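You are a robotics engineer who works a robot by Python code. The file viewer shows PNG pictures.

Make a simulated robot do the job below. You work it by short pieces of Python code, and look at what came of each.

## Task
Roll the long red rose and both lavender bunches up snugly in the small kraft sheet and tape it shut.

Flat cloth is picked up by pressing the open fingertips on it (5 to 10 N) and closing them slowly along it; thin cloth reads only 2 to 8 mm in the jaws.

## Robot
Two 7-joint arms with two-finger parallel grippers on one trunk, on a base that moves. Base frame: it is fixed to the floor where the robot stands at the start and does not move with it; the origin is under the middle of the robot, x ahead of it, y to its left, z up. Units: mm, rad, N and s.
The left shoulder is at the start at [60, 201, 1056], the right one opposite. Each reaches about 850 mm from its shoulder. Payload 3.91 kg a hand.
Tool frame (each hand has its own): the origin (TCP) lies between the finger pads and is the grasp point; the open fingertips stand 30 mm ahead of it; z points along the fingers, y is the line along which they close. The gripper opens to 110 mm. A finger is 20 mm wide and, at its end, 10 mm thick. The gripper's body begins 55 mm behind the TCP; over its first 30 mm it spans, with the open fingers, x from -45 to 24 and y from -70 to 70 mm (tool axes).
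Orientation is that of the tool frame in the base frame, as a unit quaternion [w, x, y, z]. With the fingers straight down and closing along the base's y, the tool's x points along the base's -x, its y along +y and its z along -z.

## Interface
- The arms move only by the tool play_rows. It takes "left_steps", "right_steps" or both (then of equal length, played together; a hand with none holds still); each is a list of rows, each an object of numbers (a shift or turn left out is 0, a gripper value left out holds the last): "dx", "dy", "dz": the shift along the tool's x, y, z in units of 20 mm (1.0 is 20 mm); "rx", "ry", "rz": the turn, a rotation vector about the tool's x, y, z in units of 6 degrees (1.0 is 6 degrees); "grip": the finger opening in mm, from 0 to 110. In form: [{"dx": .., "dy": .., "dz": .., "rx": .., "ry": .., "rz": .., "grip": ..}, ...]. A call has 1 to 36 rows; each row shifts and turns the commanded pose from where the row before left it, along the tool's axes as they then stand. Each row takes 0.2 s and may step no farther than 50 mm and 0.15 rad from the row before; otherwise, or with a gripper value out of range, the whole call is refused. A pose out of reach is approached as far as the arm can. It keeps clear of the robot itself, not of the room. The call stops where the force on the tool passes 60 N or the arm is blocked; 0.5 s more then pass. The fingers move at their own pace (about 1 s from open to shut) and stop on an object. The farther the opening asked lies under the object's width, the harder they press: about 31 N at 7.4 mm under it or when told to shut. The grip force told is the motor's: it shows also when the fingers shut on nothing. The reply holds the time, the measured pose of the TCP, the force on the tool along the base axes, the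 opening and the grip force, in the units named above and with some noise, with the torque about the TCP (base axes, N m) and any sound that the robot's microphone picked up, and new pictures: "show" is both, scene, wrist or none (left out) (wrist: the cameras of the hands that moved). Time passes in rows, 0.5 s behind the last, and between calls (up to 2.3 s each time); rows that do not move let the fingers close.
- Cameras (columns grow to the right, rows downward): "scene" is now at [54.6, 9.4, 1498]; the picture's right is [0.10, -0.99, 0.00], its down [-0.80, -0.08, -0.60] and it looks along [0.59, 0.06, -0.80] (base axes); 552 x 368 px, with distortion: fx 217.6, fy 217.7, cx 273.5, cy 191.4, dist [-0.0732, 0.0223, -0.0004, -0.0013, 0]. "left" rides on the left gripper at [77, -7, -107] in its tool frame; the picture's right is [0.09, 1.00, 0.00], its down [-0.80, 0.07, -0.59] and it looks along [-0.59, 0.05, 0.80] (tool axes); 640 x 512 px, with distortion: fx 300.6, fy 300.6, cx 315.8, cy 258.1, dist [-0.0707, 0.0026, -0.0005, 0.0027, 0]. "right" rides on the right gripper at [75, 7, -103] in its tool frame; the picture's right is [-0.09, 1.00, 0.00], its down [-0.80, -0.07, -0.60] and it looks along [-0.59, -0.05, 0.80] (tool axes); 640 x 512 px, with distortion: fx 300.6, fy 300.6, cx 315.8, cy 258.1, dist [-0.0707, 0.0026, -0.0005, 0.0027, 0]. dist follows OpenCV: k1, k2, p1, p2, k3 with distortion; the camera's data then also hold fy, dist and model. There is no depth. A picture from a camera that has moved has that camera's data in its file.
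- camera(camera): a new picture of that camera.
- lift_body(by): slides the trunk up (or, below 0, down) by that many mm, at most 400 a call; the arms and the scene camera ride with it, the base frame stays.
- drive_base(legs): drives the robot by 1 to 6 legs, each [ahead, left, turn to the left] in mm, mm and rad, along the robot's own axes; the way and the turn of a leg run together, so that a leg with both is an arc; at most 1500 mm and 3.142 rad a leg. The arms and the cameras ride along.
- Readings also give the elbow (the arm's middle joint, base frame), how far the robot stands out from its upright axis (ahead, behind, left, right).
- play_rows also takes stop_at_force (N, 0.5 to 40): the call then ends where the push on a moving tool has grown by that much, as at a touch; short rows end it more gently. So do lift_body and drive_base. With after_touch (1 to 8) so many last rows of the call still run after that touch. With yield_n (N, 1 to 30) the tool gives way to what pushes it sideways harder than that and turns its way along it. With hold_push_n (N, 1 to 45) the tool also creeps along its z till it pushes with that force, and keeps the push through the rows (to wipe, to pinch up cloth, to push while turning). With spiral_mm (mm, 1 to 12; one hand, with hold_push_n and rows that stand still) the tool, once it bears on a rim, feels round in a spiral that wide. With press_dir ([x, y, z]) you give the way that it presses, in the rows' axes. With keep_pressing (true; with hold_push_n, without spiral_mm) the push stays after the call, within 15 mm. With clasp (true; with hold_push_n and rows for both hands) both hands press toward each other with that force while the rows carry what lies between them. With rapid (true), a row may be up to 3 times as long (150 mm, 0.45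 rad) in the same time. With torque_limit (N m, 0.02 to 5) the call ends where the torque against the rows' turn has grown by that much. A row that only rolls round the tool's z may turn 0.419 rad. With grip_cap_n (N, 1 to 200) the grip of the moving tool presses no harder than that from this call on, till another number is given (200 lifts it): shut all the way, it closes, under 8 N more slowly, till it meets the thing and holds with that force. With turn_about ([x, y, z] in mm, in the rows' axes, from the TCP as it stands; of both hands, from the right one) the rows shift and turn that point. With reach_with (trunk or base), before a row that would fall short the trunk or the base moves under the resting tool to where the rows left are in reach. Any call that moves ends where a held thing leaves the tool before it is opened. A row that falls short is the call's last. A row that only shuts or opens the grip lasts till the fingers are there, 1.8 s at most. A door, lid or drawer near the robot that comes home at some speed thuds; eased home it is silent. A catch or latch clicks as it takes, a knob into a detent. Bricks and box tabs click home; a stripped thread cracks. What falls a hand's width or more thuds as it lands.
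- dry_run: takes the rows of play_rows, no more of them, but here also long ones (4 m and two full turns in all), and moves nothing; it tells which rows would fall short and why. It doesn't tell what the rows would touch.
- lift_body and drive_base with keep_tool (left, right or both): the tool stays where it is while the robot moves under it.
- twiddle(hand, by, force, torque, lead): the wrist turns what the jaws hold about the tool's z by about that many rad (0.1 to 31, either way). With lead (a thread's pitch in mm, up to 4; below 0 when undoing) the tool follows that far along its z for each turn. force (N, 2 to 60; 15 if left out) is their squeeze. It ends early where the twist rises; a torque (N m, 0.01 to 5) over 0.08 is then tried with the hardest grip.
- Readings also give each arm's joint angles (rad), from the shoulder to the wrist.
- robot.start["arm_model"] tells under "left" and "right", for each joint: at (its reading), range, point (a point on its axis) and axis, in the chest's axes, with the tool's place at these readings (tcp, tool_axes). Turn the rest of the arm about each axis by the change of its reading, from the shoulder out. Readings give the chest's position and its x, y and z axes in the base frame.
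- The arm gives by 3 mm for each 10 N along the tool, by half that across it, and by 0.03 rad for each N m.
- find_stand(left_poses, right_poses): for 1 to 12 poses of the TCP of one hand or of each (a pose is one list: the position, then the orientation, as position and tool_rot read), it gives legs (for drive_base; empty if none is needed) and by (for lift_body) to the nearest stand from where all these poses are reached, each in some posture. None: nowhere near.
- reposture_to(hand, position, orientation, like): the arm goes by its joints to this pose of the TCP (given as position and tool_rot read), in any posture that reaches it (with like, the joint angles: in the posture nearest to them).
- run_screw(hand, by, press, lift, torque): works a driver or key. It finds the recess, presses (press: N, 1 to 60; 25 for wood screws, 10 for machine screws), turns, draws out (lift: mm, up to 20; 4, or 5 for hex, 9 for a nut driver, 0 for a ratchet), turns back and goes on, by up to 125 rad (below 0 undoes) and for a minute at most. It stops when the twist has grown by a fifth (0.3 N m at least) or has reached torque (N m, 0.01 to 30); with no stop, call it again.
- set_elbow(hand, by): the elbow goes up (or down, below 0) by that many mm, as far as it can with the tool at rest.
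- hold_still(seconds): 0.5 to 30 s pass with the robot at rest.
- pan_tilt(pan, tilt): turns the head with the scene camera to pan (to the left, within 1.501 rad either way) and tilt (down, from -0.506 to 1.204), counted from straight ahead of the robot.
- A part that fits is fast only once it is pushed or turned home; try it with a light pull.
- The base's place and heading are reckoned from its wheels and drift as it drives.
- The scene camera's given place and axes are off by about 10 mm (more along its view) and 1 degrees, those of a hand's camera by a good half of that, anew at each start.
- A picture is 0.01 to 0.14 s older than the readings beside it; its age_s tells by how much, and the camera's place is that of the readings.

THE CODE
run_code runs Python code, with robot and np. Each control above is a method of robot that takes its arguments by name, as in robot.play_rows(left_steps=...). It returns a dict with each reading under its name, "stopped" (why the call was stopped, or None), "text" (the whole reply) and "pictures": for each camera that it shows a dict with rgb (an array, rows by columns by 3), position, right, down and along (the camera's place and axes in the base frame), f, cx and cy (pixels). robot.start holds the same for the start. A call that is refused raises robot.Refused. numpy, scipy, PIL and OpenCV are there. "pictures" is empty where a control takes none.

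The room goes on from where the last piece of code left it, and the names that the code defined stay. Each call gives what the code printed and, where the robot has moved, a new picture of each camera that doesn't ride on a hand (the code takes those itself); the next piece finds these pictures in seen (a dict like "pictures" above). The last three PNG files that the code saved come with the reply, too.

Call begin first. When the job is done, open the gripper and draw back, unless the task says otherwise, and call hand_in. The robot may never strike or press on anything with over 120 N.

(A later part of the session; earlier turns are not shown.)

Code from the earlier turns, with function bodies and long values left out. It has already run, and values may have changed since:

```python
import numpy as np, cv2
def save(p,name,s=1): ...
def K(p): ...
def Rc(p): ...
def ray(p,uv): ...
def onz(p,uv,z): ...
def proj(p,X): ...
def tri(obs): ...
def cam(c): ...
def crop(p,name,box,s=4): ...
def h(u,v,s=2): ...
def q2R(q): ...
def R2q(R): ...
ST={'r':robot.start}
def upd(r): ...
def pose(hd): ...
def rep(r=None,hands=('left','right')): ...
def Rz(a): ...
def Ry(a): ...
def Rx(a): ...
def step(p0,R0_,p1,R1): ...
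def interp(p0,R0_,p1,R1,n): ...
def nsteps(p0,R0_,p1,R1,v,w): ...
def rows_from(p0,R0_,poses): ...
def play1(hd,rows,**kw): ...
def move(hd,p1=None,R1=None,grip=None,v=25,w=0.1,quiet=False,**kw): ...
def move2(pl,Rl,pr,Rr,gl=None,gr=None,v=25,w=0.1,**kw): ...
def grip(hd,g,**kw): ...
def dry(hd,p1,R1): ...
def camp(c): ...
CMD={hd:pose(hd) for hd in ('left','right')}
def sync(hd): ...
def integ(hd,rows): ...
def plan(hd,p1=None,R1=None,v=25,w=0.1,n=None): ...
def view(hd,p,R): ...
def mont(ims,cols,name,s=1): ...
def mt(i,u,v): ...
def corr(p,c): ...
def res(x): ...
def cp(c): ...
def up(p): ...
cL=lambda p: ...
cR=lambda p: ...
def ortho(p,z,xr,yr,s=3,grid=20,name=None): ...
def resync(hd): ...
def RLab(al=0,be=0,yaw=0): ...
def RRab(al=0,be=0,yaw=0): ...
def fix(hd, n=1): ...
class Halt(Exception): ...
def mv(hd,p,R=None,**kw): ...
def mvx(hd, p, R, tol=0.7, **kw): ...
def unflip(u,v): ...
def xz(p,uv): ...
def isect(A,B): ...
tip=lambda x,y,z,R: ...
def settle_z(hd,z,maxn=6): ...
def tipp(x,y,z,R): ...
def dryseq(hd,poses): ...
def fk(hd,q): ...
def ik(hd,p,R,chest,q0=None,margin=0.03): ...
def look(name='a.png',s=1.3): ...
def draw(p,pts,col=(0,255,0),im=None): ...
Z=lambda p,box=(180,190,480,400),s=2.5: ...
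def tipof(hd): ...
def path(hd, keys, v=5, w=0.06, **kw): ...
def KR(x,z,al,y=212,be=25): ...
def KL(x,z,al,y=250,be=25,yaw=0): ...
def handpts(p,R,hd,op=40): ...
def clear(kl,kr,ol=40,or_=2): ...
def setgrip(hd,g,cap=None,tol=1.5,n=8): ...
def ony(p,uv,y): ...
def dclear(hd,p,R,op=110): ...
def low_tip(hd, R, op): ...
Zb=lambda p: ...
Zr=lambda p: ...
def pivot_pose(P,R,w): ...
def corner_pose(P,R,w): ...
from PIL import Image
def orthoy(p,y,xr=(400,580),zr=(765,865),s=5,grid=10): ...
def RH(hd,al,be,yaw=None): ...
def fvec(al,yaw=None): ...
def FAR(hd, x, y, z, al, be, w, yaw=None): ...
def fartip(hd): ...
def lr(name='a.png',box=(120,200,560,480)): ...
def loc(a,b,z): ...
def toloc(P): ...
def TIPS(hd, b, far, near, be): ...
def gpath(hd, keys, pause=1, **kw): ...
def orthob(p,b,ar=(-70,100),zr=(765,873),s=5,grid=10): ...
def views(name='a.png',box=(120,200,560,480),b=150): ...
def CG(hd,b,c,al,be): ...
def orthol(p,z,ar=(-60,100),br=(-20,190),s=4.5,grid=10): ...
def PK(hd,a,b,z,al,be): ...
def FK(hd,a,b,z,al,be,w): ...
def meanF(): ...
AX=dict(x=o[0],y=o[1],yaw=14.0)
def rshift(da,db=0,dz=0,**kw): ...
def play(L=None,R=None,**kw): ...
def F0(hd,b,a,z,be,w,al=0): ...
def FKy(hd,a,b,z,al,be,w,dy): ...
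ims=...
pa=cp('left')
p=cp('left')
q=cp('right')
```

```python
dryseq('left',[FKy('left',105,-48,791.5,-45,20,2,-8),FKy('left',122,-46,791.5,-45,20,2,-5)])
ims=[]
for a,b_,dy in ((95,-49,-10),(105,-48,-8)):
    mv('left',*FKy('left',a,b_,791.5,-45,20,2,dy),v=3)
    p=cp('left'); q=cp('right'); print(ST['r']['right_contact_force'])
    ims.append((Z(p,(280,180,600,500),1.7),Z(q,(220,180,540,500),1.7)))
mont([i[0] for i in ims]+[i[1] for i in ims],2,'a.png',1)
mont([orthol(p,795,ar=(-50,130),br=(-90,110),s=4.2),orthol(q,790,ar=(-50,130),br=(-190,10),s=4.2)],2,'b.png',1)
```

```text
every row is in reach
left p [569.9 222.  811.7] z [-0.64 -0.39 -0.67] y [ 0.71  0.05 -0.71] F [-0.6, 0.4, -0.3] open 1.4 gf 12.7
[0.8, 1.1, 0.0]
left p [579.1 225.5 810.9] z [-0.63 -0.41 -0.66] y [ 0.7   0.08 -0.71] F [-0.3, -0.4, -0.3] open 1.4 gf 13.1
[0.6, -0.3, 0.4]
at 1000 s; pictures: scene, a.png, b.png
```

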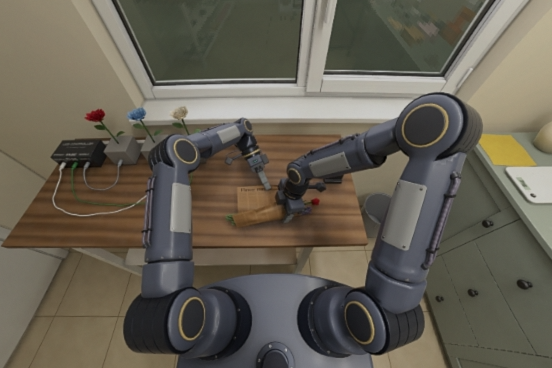

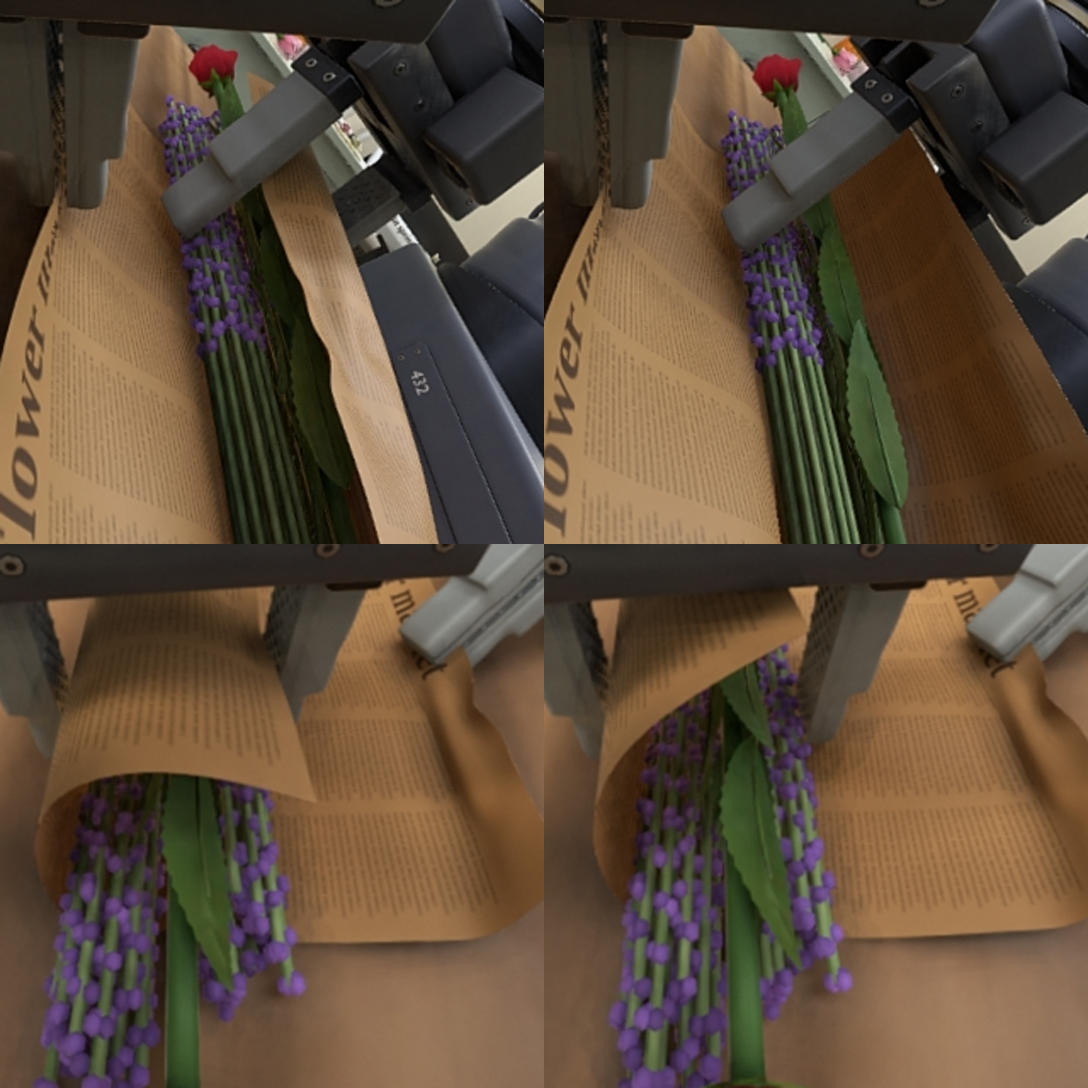

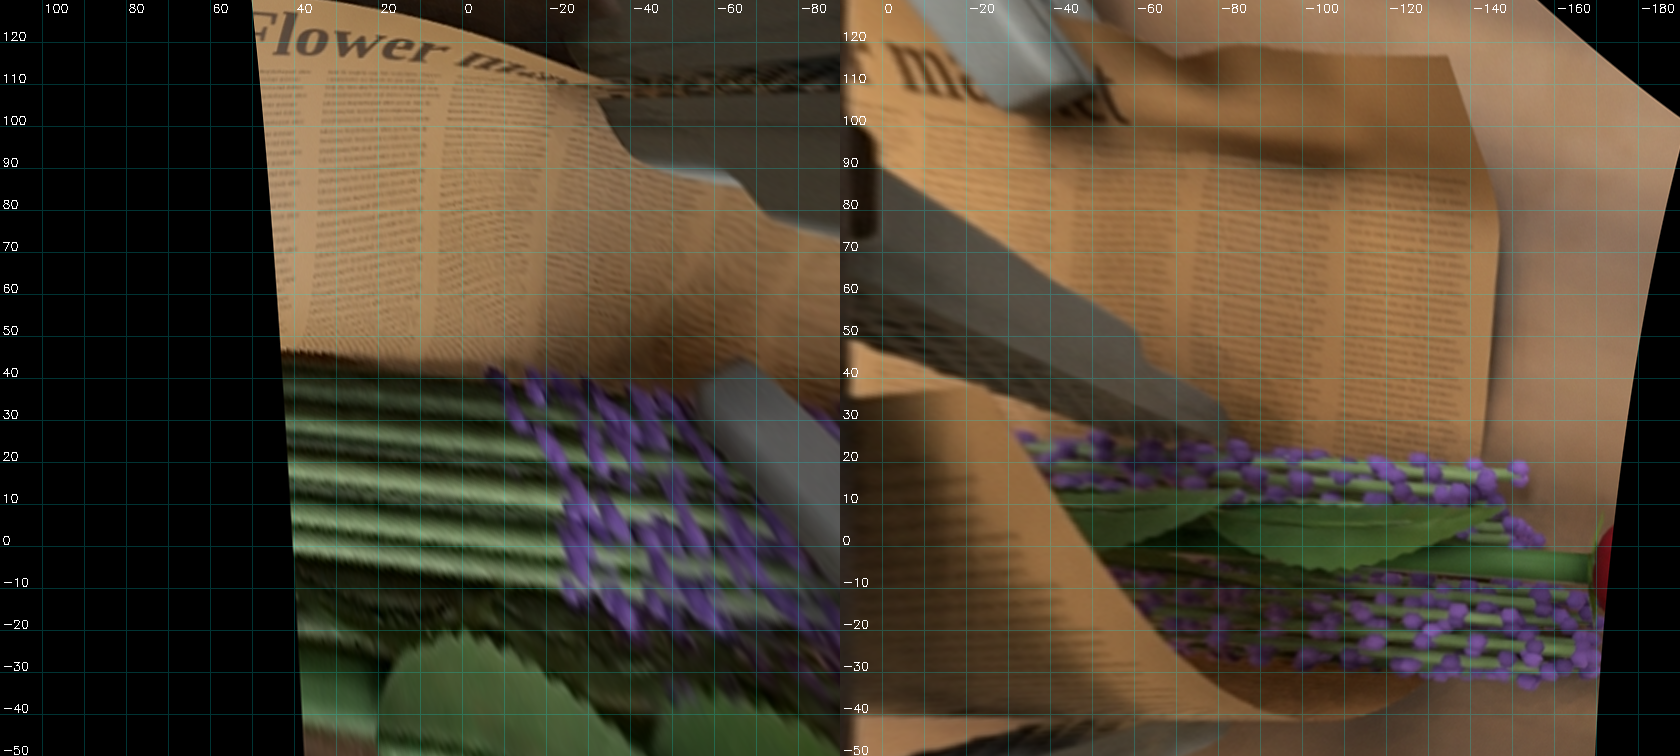

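```python
gpath('right',[TIPS('right',-70,(23,788),(-29,788),12)])
dryseq('left',[FKy('left',116,-48,791.5,-45,20,2,-7),FKy('left',125,-48,791.5,-45,20,2,-6)])
ims=[]
for a,b_,dy in ((115,-48,-7),(123,-48,-6)):
    mv('left',*FKy('left',a,b_,791.5,-45,20,2,dy),v=3)
    p=cp('left'); q=cp('right'); print(ST['r']['right_contact_force'])
    ims.append((Z(p,(300,170,620,490),1.7),Z(q,(200,180,520,500),1.7)))
mont([i[0] for i in ims]+[i[1] for i in ims],2,'a.png',1)
ps=cp('scene')
mont([orthol(ps,795,ar=(-60,150),br=(-200,130),s=3),orthol(q,790,ar=(-60,150),br=(-190,10),s=3)],2,'b.png',1)
```

```text
right p [463.9 159.  818.3] z [-0.05  0.2  -0.98] y [-0.97 -0.24 -0.  ] F [0.1, -0.1, 0.1] open 52.3 gf 0.7
tips [array([ 24.9, -72. , 789. ]), array([-27.4, -71.8, 788.9])]
every row is in reach
left p [587.2 227.  811.4] z [-0.62 -0.42 -0.66] y [ 0.7   0.09 -0.71] F [-0.9, -0.1, 0.8] open 1.4 gf 12.9
[0.4, 0.2, -0.2]
left p [594.7 230.4 812.3] z [-0.61 -0.43 -0.66] y [ 0.7   0.1  -0.71] F [-0.2, -0.6, -0.9] open 1.4 gf 12.2
[-0.3, 1.0, 0.0]
at 1004 s; pictures: scene, a.png, b.png
```

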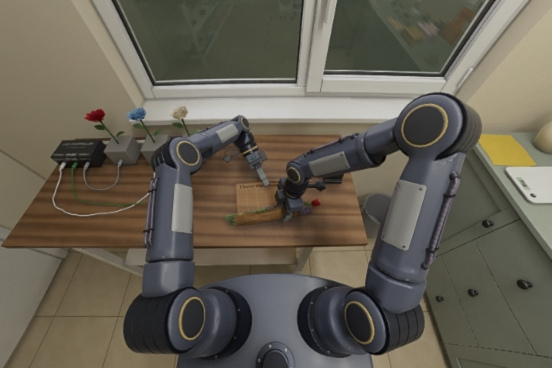

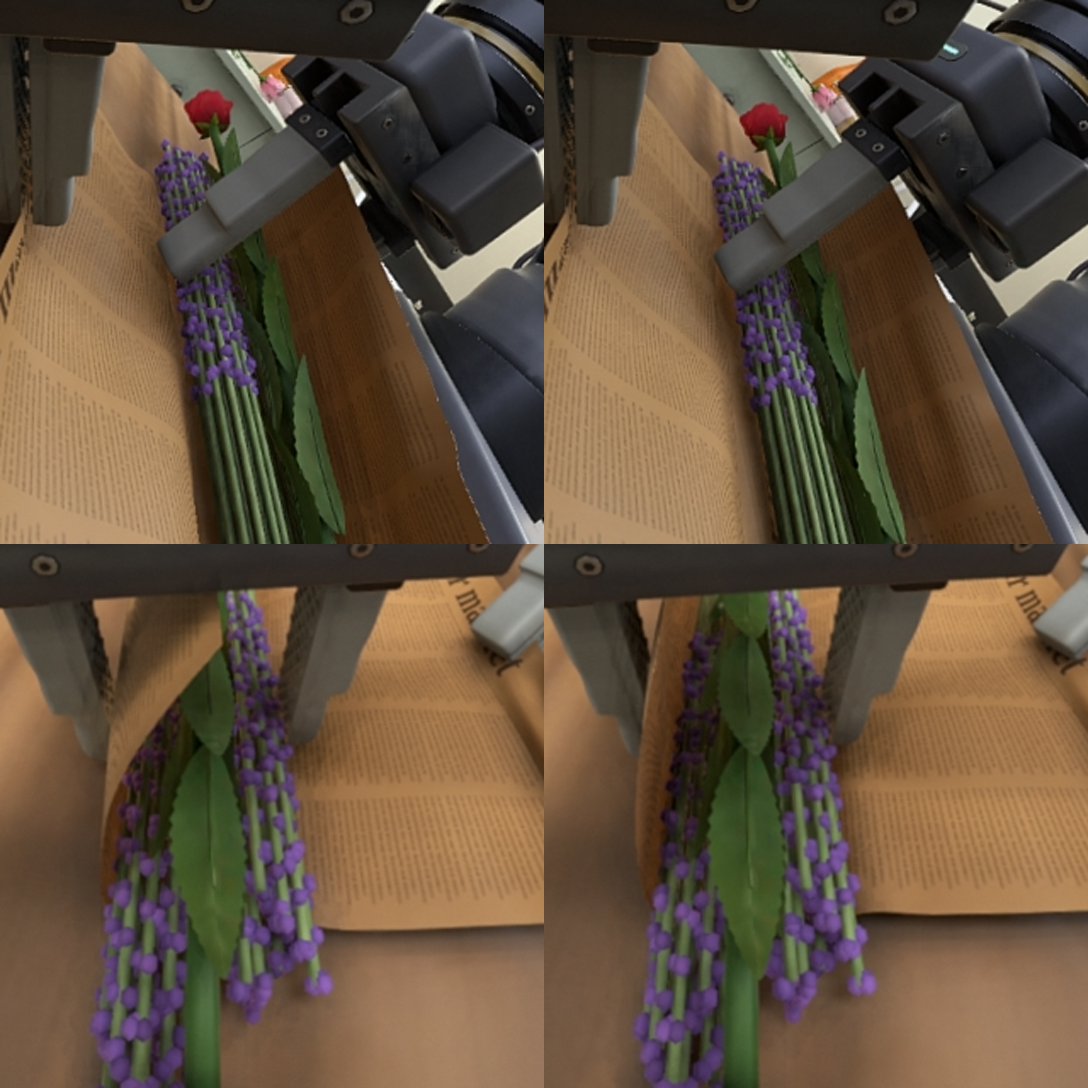

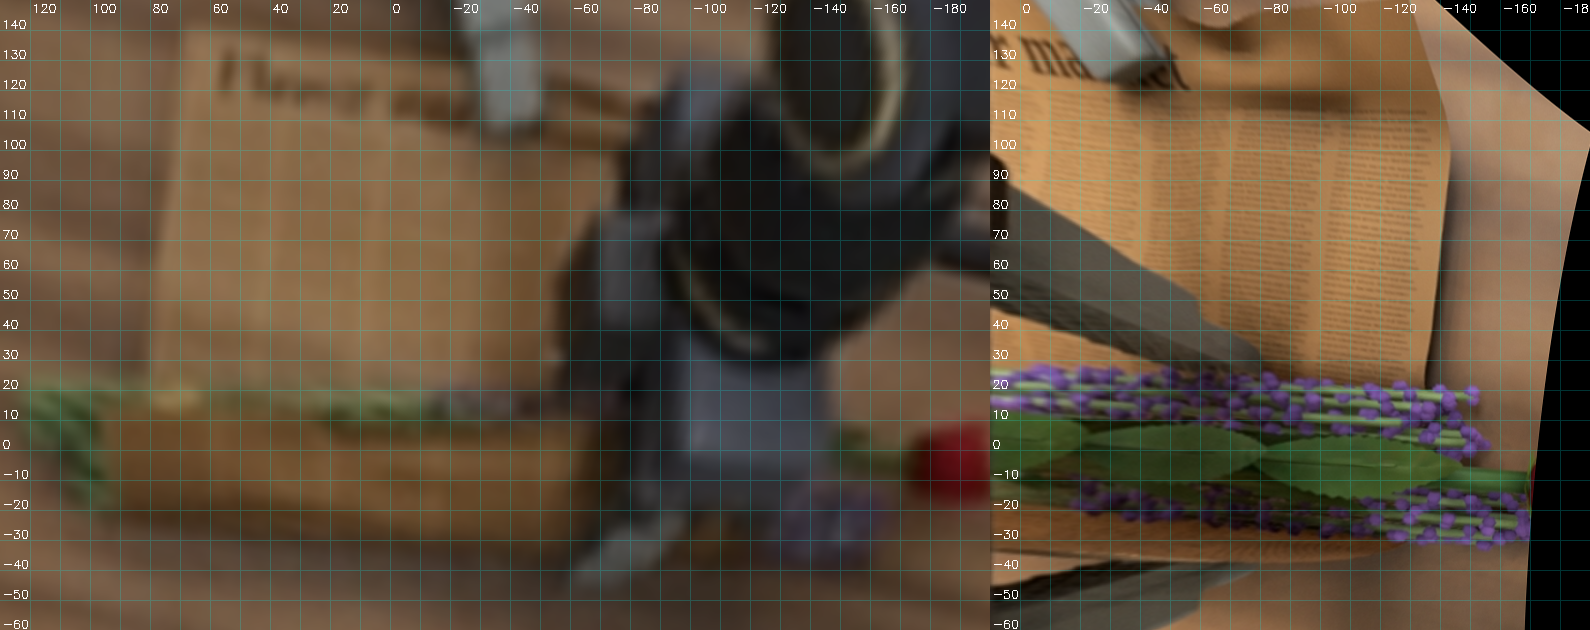

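```python
o=loc(-1,-71,0); AX=dict(x=o[0],y=o[1],yaw=10.5); YAW=10.5; print(AX)
print([toloc(t) for t in fartip('right')])
ks=[FK('right',24.5,0,788.5,-10,10,51),FK('right',24.5,0,789.5,-22,10,51),FK('right',24.5,0,790.3,-32,10,51)]
for k in ks: print(clear(CMD['left'],k,2,51))
```

```text
{'x': np.float64(462.49708672726905), 'y': np.float64(165.94708390435417), 'yaw': 10.5}
[array([2.60e+01, 6.00e-01, 7.89e+02]), array([-26.3,  -2.4, 788.9])]
(31.1, 2.0, 5.1)
(3.3, 2.0, 4.1)
(1.3, 2.0, 3.5)
at 1004 s; pictures: none, as the robot has not moved
```

```python
play1('left',[{'grip':14.0},{},{}],grip_cap_n=200)
p_,R_=CMD['left']; mv('left',p_-14*R_[:,2]+[0,0,3],R_,v=7)
mv('left',*PK('left',120,90,870,-25,20),grip=100)
mv('left',[440,400,920],RLab(0,30,5))
mv('left',[420,450,845],RLab(0,52,10))
pa,qa=views('a.png',b=157)
path('right',ks,v=6,w=0.07); print([toloc(t) for t in fartip('right')])
pb,qb=views('b.png',b=157)
```

```text
left p [604.3 238.3 824.6] z [-0.61 -0.43 -0.66] y [ 0.7   0.1  -0.71] F [0.2, 0.1, 0.2] open 13.4 gf 0.0
left p [573.8 287.4 895.1] z [-0.32 -0.41 -0.85] y [ 0.89  0.17 -0.42] F [0.4, 0.2, 0.9] open 99.9 gf 0.0
left p [440.4 399.6 920.4] z [ 0.05 -0.49 -0.87] y [1.   0.09 0.  ] F [-0.2, 0.8, 0.1] open 99.9 gf 0.1
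left p [421.  450.8 845.7] z [ 0.14 -0.77 -0.62] y [0.99 0.17 0.01] F [-0.5, 0.1, 0.8] open 99.9 gf 0.1
right p [481.5 163.  830.5] z [-0.54  0.08 -0.84] y [-0.84 -0.15  0.52] F [0.2, 0.2, 0.1] open 52.3 gf 0.1
[array([ 24.9,  -1.1, 791.6]), array([-19.6,  -1. , 819.1])]
at 1013 s; pictures: scene, a.png, b.png
```

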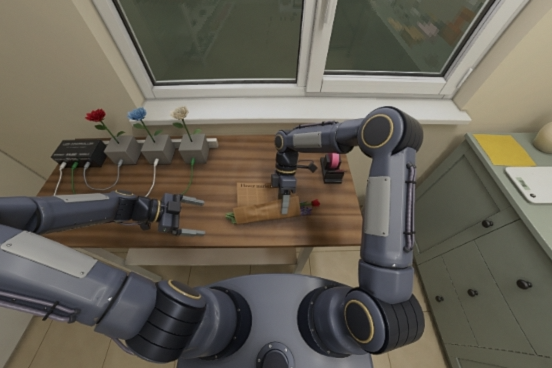

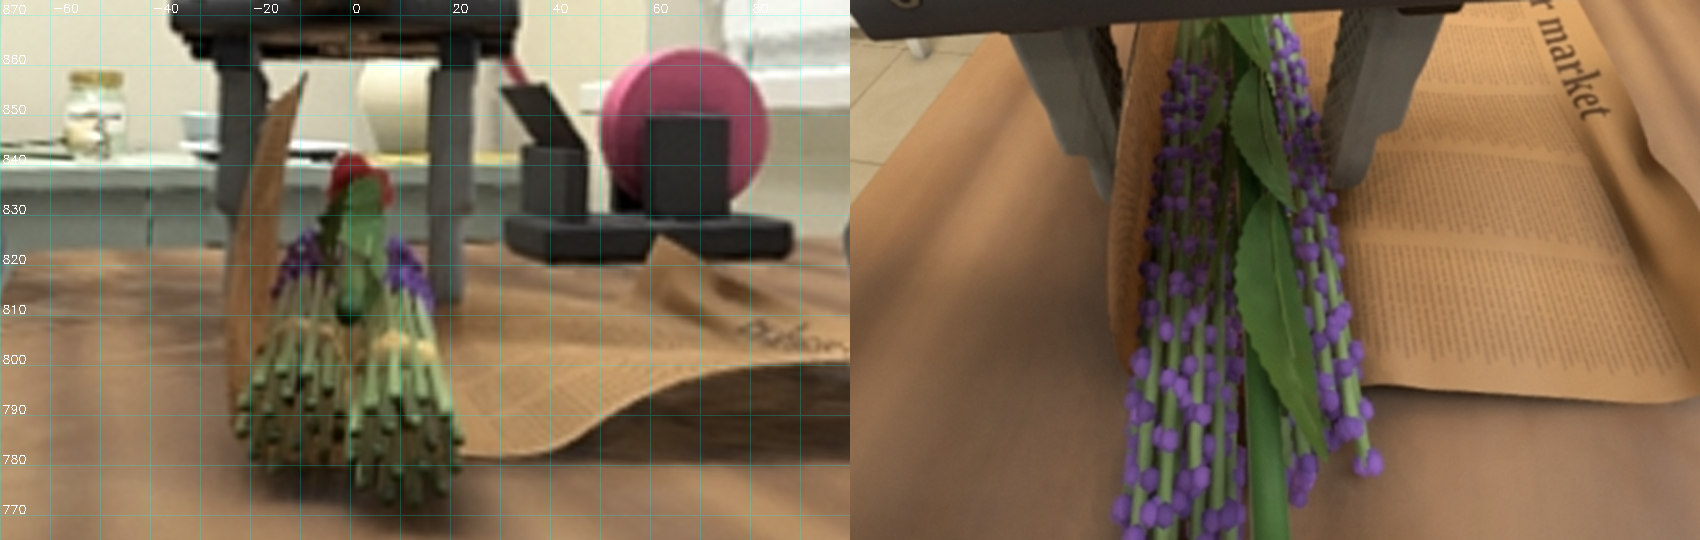

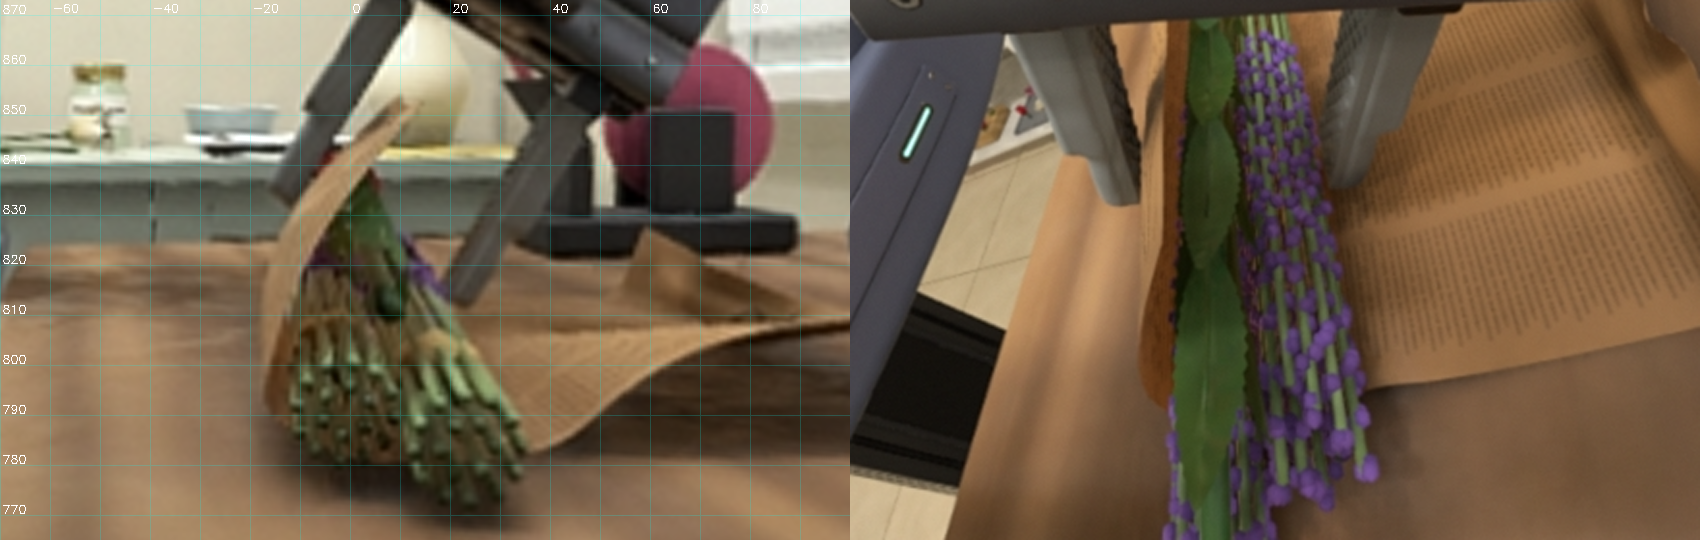

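```python
o=loc(0.5,0,0); AX=dict(x=o[0],y=o[1],yaw=7.5); YAW=7.5
bL=68
for a,z in [(-12,865),(15,826),(18,808)]: print(clear(FK('left',a,bL,z,15,18,60),CMD['right'],60,52))
mv('left',[440,400,925],RLab(0,30,5),grip=60)
mv('left',*FK('left',-14,120,900,15,18,60))
mvx('left',*FK('left',-10,bL,862,15,18,60),v=15)
p=cp('left'); q=cp('right')
Image.fromarray(orthol(p,852,ar=(-50,60),br=(20,190),s=4.5)).save('b.png')
mont([Z(p,(100,200,540,480),2),Z(q,(120,170,560,450),2)],2,'a.png',1)
print(toloc(p['position']))
```

```text
(29.7, 63.9, 3.3)
(22.4, 24.9, 3.3)
(21.5, 6.9, 3.3)
left p [439.7 398.4 926.6] z [ 0.04 -0.49 -0.87] y [ 1.    0.09 -0.  ] F [-0.3, 0.4, 0.6] open 60.1 gf 0.1
left p [396.9 285.9 917.1] z [ 0.29 -0.27 -0.92] y [0.96 0.12 0.27] F [-0.3, 0.4, 0.3] open 60.1 gf 0.0
left p [407.2 237.8 881.5] z [ 0.29 -0.27 -0.92] y [0.96 0.13 0.26] F [0.0, 0.3, 0.7] open 60.1 gf 0.1
[-76.4 186.9 955.1]
at 1018 s; pictures: scene, b.png, a.png
```

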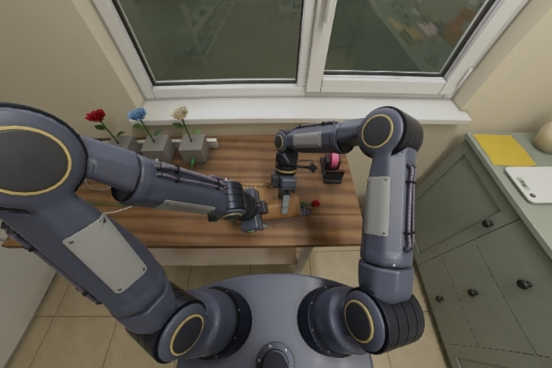

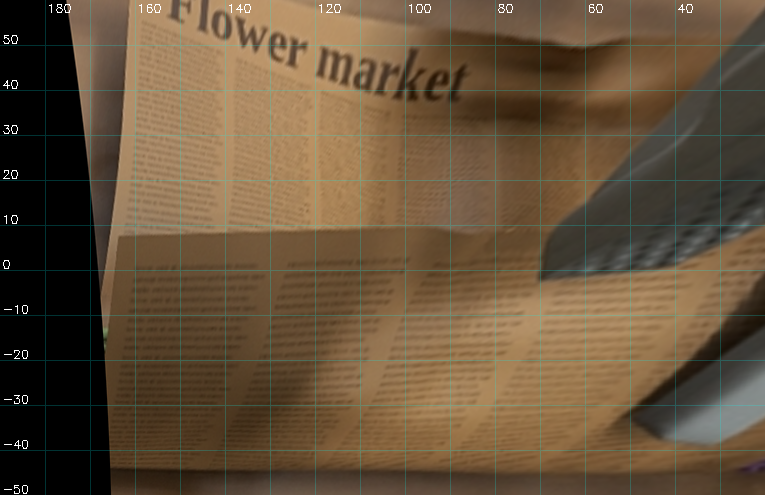

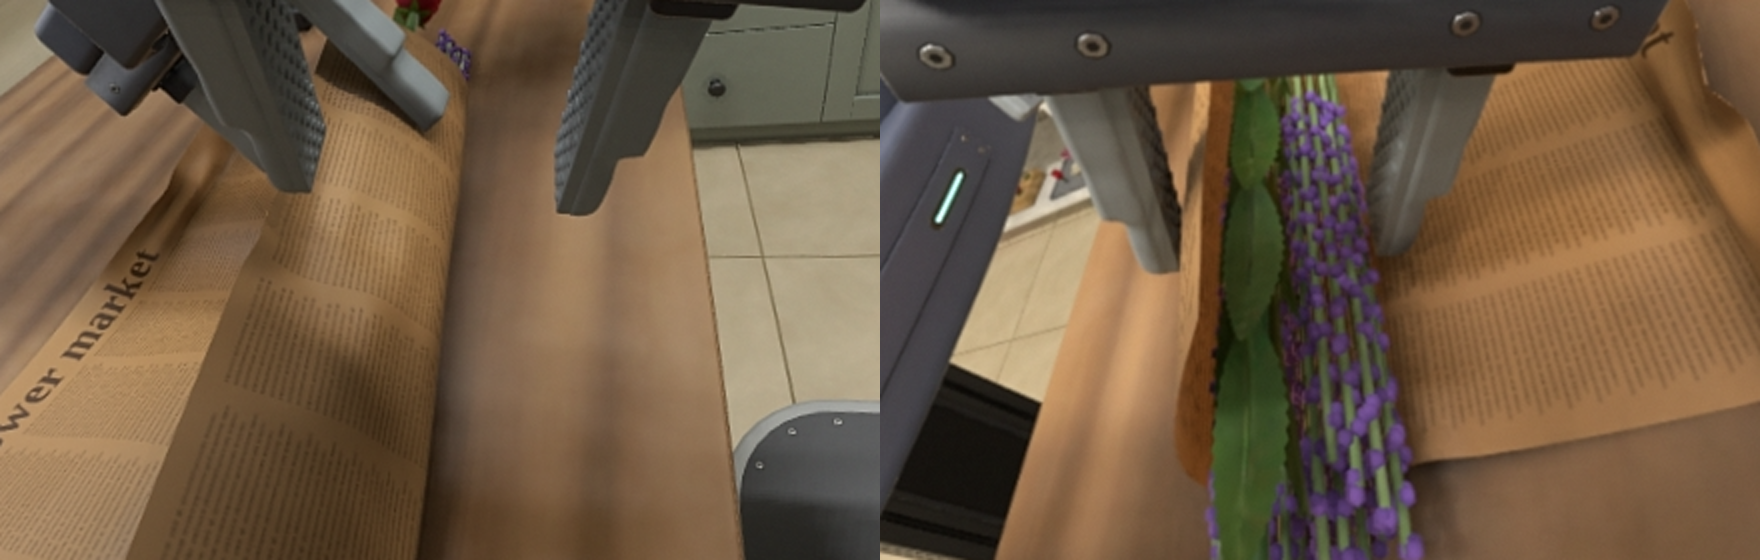

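```python
def L0(a,z,al=15,w=60,be=18): return FK('left',a,bL,z,al,be,w)
path('left',[L0(-9,844),L0(1,839),L0(9,832)],v=3.5)
pa=cp('left'); qa=cp('right')
path('left',[L0(13.5,826),L0(14.5,820)],v=3)
print([toloc(t) for t in fartip('left')])
p=cp('left'); q=cp('right')
mont([Z(x,(130,200,490,480),2) for x in (pa,p)]+[Z(x,(160,170,520,450),2) for x in (qa,q)],2,'a.png',1)
```

```text
left p [425.9 242.3 850.8] z [ 0.29 -0.27 -0.92] y [0.96 0.13 0.26] F [-0.6, 0.4, 0.1] open 60.1 gf 0.1
left p [431.5 241.8 840. ] z [ 0.28 -0.27 -0.92] y [0.96 0.12 0.26] F [-0.1, -0.5, 0.4] open 60.1 gf 0.1
[array([ 15.1,  70. , 820.2]), array([-42.9,  70.1, 804.6])]
at 1023 s; pictures: scene, a.png
```

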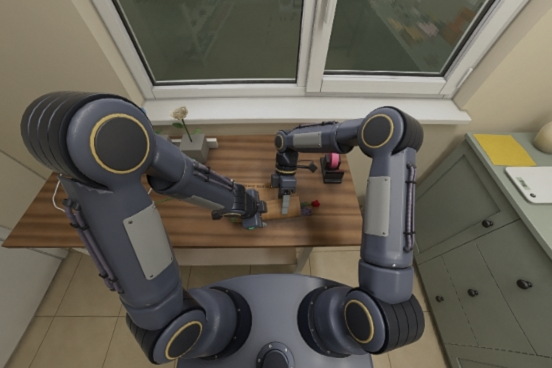

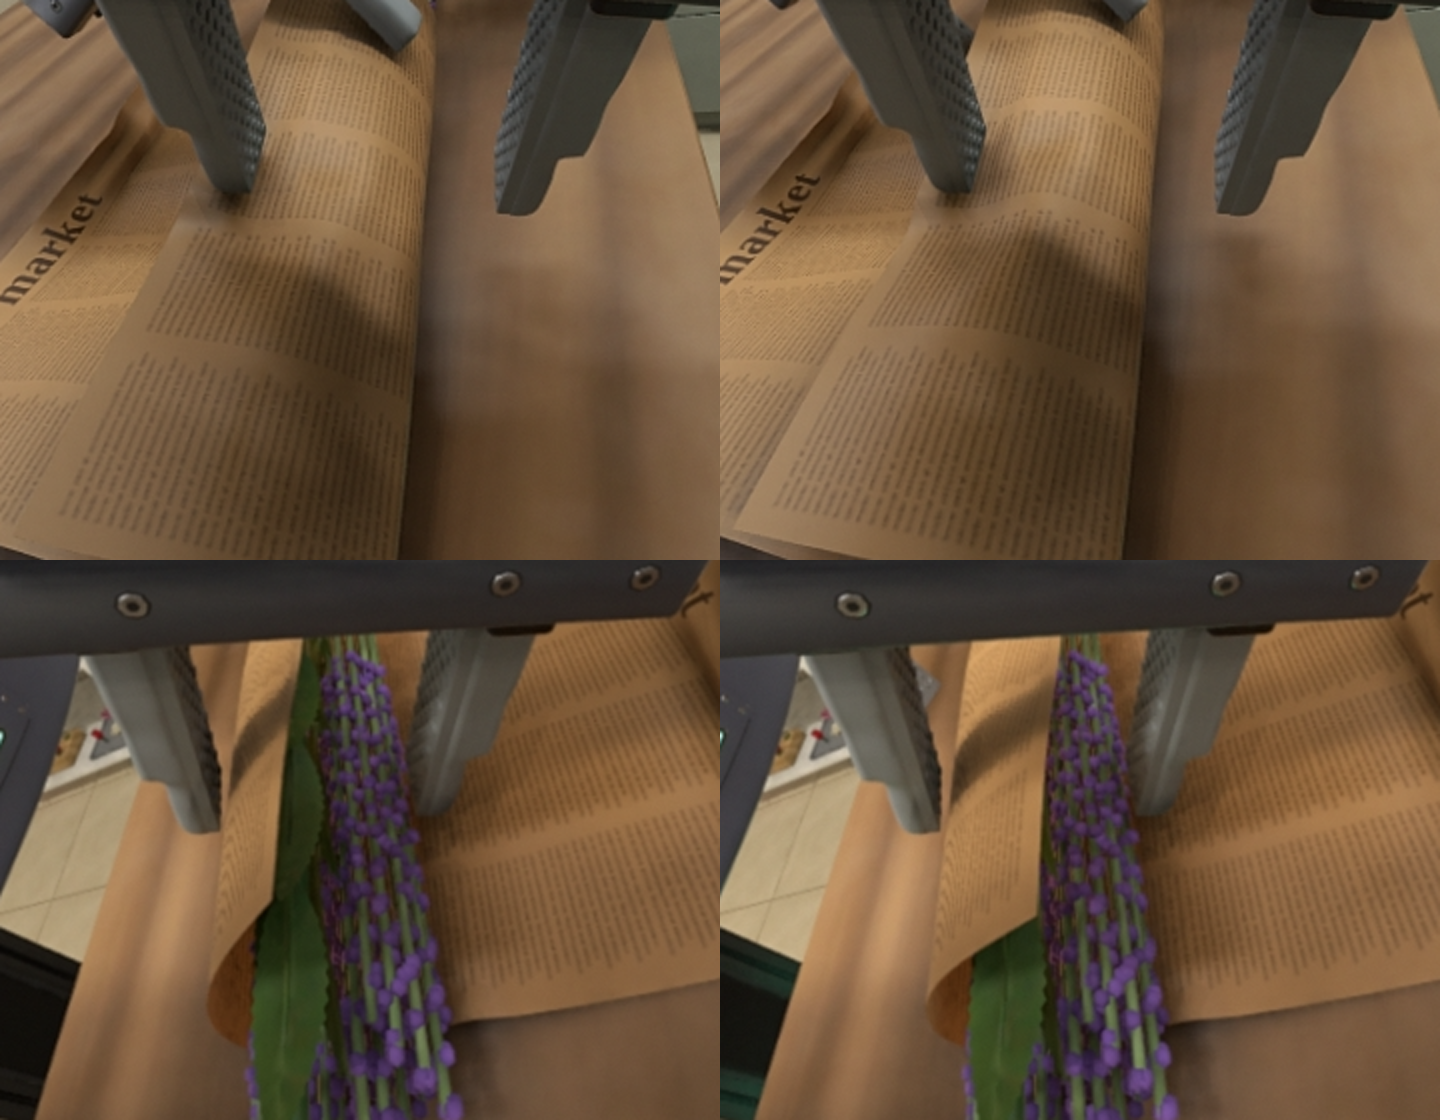

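```python
gpath('left',[TIPS('left',bL,(14.5,816),(-35,802),18),TIPS('left',bL,(14.5,812),(-30,797),18),TIPS('left',bL,(16,808.5),(-26.5,793),18)])
p=cp('left'); q=cp('right')
mont([Z(p,(100,200,540,500),2),Z(q,(120,170,560,470),2)],2,'a.png',1)
Image.fromarray(orthol(p,810,ar=(-50,90),br=(20,190),s=4.5)).save('b.png')
```

```text
left p [438.5 242.7 826.7] z [ 0.37 -0.26 -0.89] y [0.93 0.12 0.35] F [0.1, -0.6, 0.7] open 45.0 gf 0.2
tips [array([ 16.8,  70. , 807.8]), array([-25.4,  70. , 792.1])]
at 1026 s; pictures: scene, a.png, b.png
```

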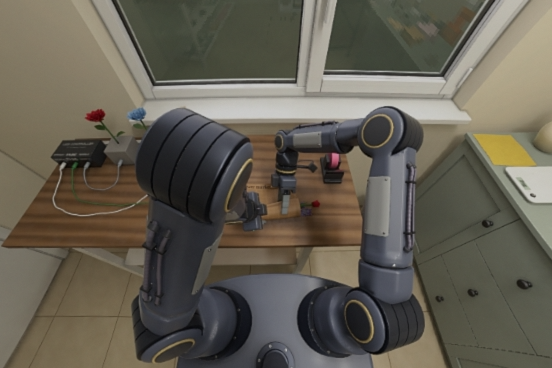

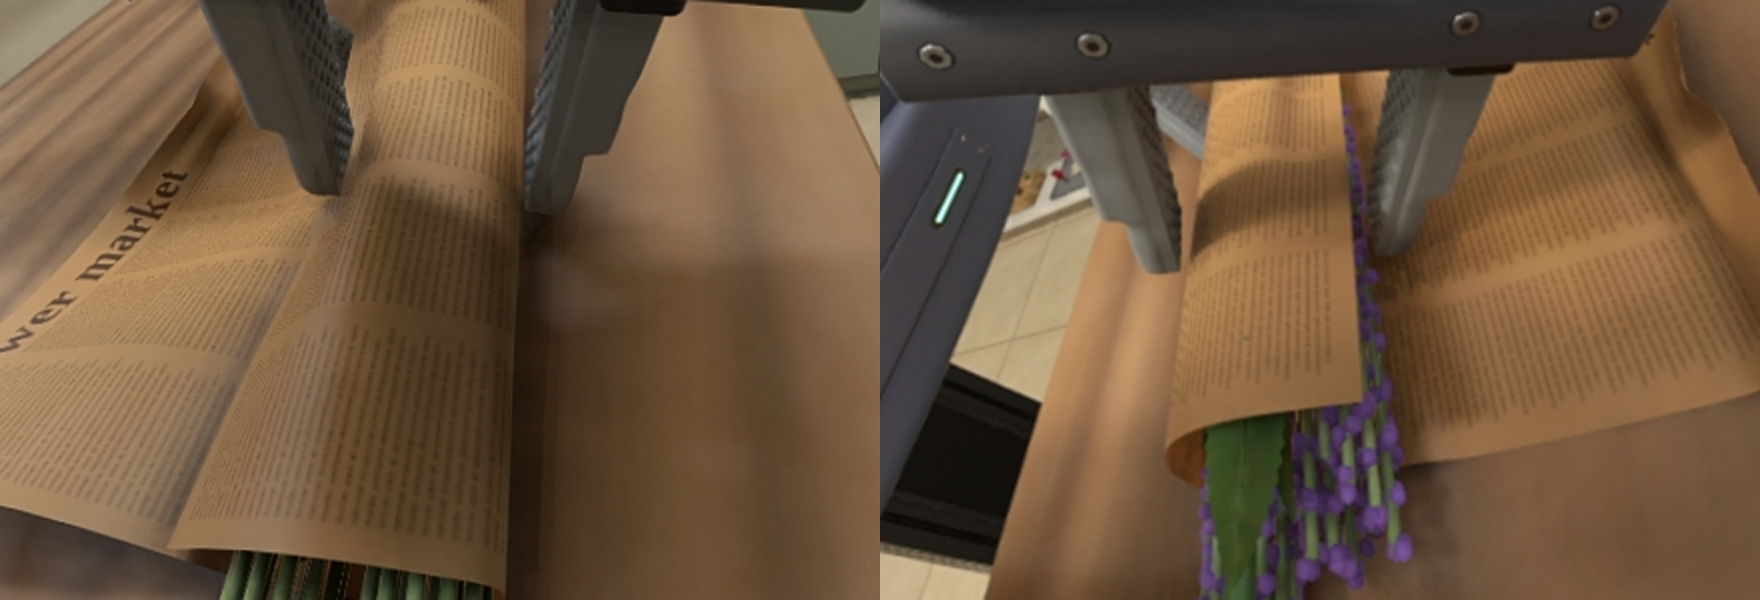

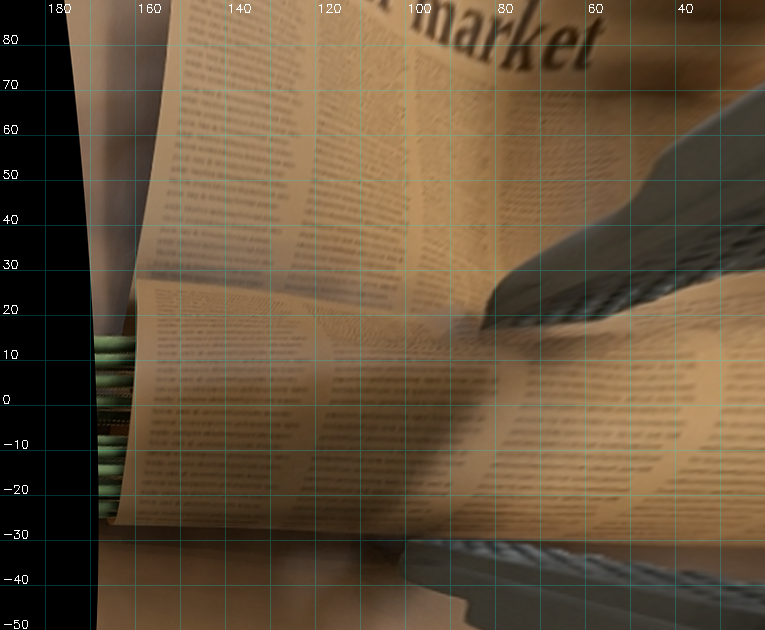

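```python
gpath('right',[FK('right',27,0,790,-25,10,57)+(57,),FK('right',28,0,788,-12,10,57)+(57,),FK('right',28,0,785.5,0,10,57)+(57,)],grip_cap_n=200)
qa=cp('right')
gpath('right',[TIPS('right',0,(24.5,785),(-25.5,785),10)])
p=cp('left'); q=cp('right')
mont([Z(p,(130,200,430,500),2),Z(qa,(220,190,520,490),2),Z(q,(220,190,520,490),2)],3,'a.png',1)
```

```text
right p [463.4 159.8 816.6] z [-0.02  0.18 -0.98] y [-0.99 -0.13 -0.01] F [0.1, -0.3, 0.5] open 57.4 gf 0.3
tips [array([ 28.5,  -0.9, 787.3]), array([-28.9,  -0.9, 786.9])]
right p [464.6 161.  816. ] z [-0.02  0.18 -0.98] y [-0.99 -0.13 -0.  ] F [0.1, 0.1, 0.1] open 50.2 gf 0.0
tips [array([2.610e+01, 1.000e-01, 7.865e+02]), array([-2.410e+01,  1.000e-01,  7.864e+02])]
at 1030 s; pictures: scene, a.png
```

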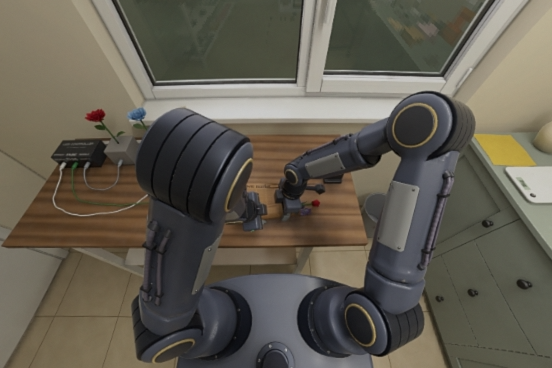

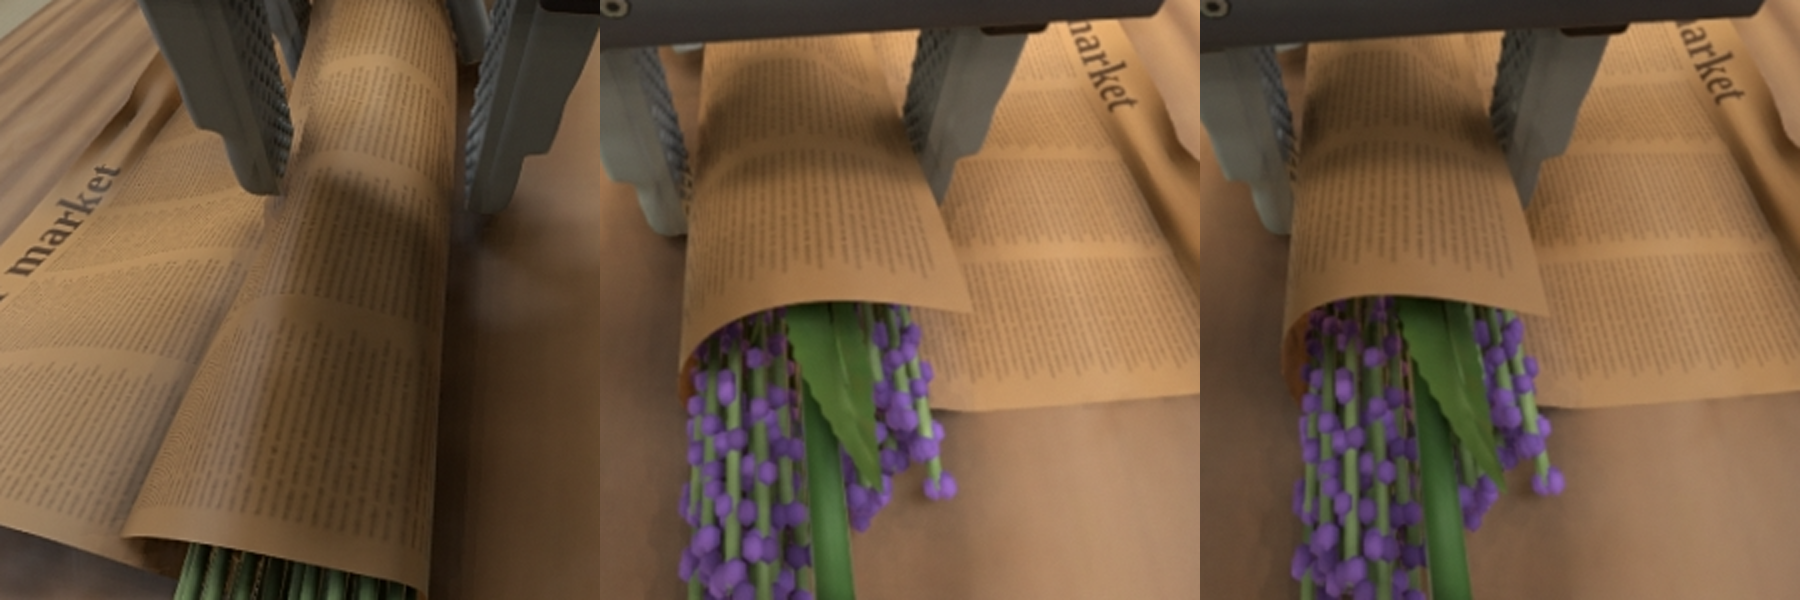

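```python
def GP(hd,b,c,al,depth=16,be=None,off=0):
    # jaws about the centre c=(a,z); tips 'depth' beyond it; off shifts toward the far finger
    be=BE[hd] if be is None else be
    R=RH(hd,al,be,AX['yaw']); r_=np.radians(al)
    t=np.array(c,float)+depth*np.array([np.sin(r_),-np.cos(r_)])+off*np.array([np.cos(r_),np.sin(r_)])
    return loc(t[0],b,t[1])-30*R[:,2],R
BE={'left':18,'right':18}
sv=dict(AX)
for x,yw in ((463,7.5),(480,0),(500,0)):
    AX=dict(x=x,y=166,yaw=yw); print('x',x)
    dryseq('left',[GP('left',68,(0,823),a) for a in (30,0,-30,-55,0,35)])
    dryseq('right',[GP('right',5,(0,823),a) for a in (0,35,0,-30,-55)])
for al,ar in ((-55,30),(30,-55),(30,0),(0,0),(-30,-30)):
    print(al,ar,clear(GP('left',68,(0,823),al),GP('right',5,(0,823),ar),50,50),dclear('right',*GP('right',5,(0,823),ar),50))
AX=sv
```

```text
x 463
every row is in reach
every row is in reach
x 480
every row is in reach
every row is in reach
x 500
every row is in reach
every row is in reach
-55 30 (30.1, 3.4, 9.0) 92.0
30 -55 (30.1, 9.0, 3.4) 17.1
30 0 (30.0, 9.0, 23.9) 58.3
0 0 (29.9, 23.9, 23.9) 58.3
-30 -30 (29.9, 9.0, 9.0) 39.0
at 1030 s; pictures: scene
```

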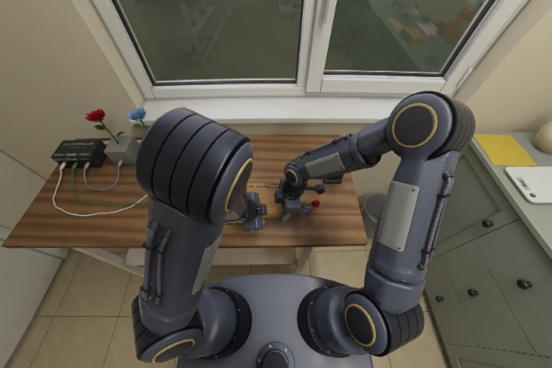

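```python
def both_shift(v,step=5):
    v=Rz(AX['yaw'])@np.array(v,float)
    return move2(CMD['left'][0]+v,CMD['left'][1],CMD['right'][0]+v,CMD['right'][1],v=step)
def grab(hd,cap=6,n=5):
    w0=ST['r'][hd+'_opening']
    for k in range(n):
        r=play1(hd,[{'grip':30.0},{}],grip_cap_n=cap)
        if r[hd+'_gripper_force']>0.6*cap: break
    print(hd,'grab',r[hd+'_opening'],r[hd+'_gripper_force'],'t',r['time_s']); return r
grab('right',6)
both_shift([0,0,20])
pa=cp('left'); qa=cp('right')
gpath('left',[GP('left',bL,(-2.8,818),26,6)+(51,),GP('left',bL,(-2.8,818),30,16)+(51,)],pause=0,grip_cap_n=200)
grab('left',6)
p=cp('left'); q=cp('right')
mont([Z(x,(130,200,490,511),1.8) for x in (pa,p)]+[Z(x,(160,189,520,500),1.8) for x in (qa,q)],2,'a.png',1)
```

```text
right grab 47.2 5.9 t 1031.2
left p [437.2 241.2 847.3] z [ 0.37 -0.26 -0.89] y [0.93 0.12 0.35] F [0.0, 0.2, -0.2] open 45.0 gf 0.4
right p [464.5 159.6 835.8] z [-0.02  0.18 -0.98] y [-0.99 -0.13 -0.  ] F [-0.4, -0.5, -1.1] open 47.0 gf 5.9
left p [443.9 243.8 829. ] z [ 0.51 -0.24 -0.82] y [0.86 0.11 0.5 ] F [0.9, -0.5, -0.1] open 51.0 gf 0.0
tips [array([ 27.6,  70.4, 817. ]), array([-16.6,  70.3, 791.5])]
left grab 42.6 6.1 t 1036.2
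at 1036 s; pictures: scene, a.png
```

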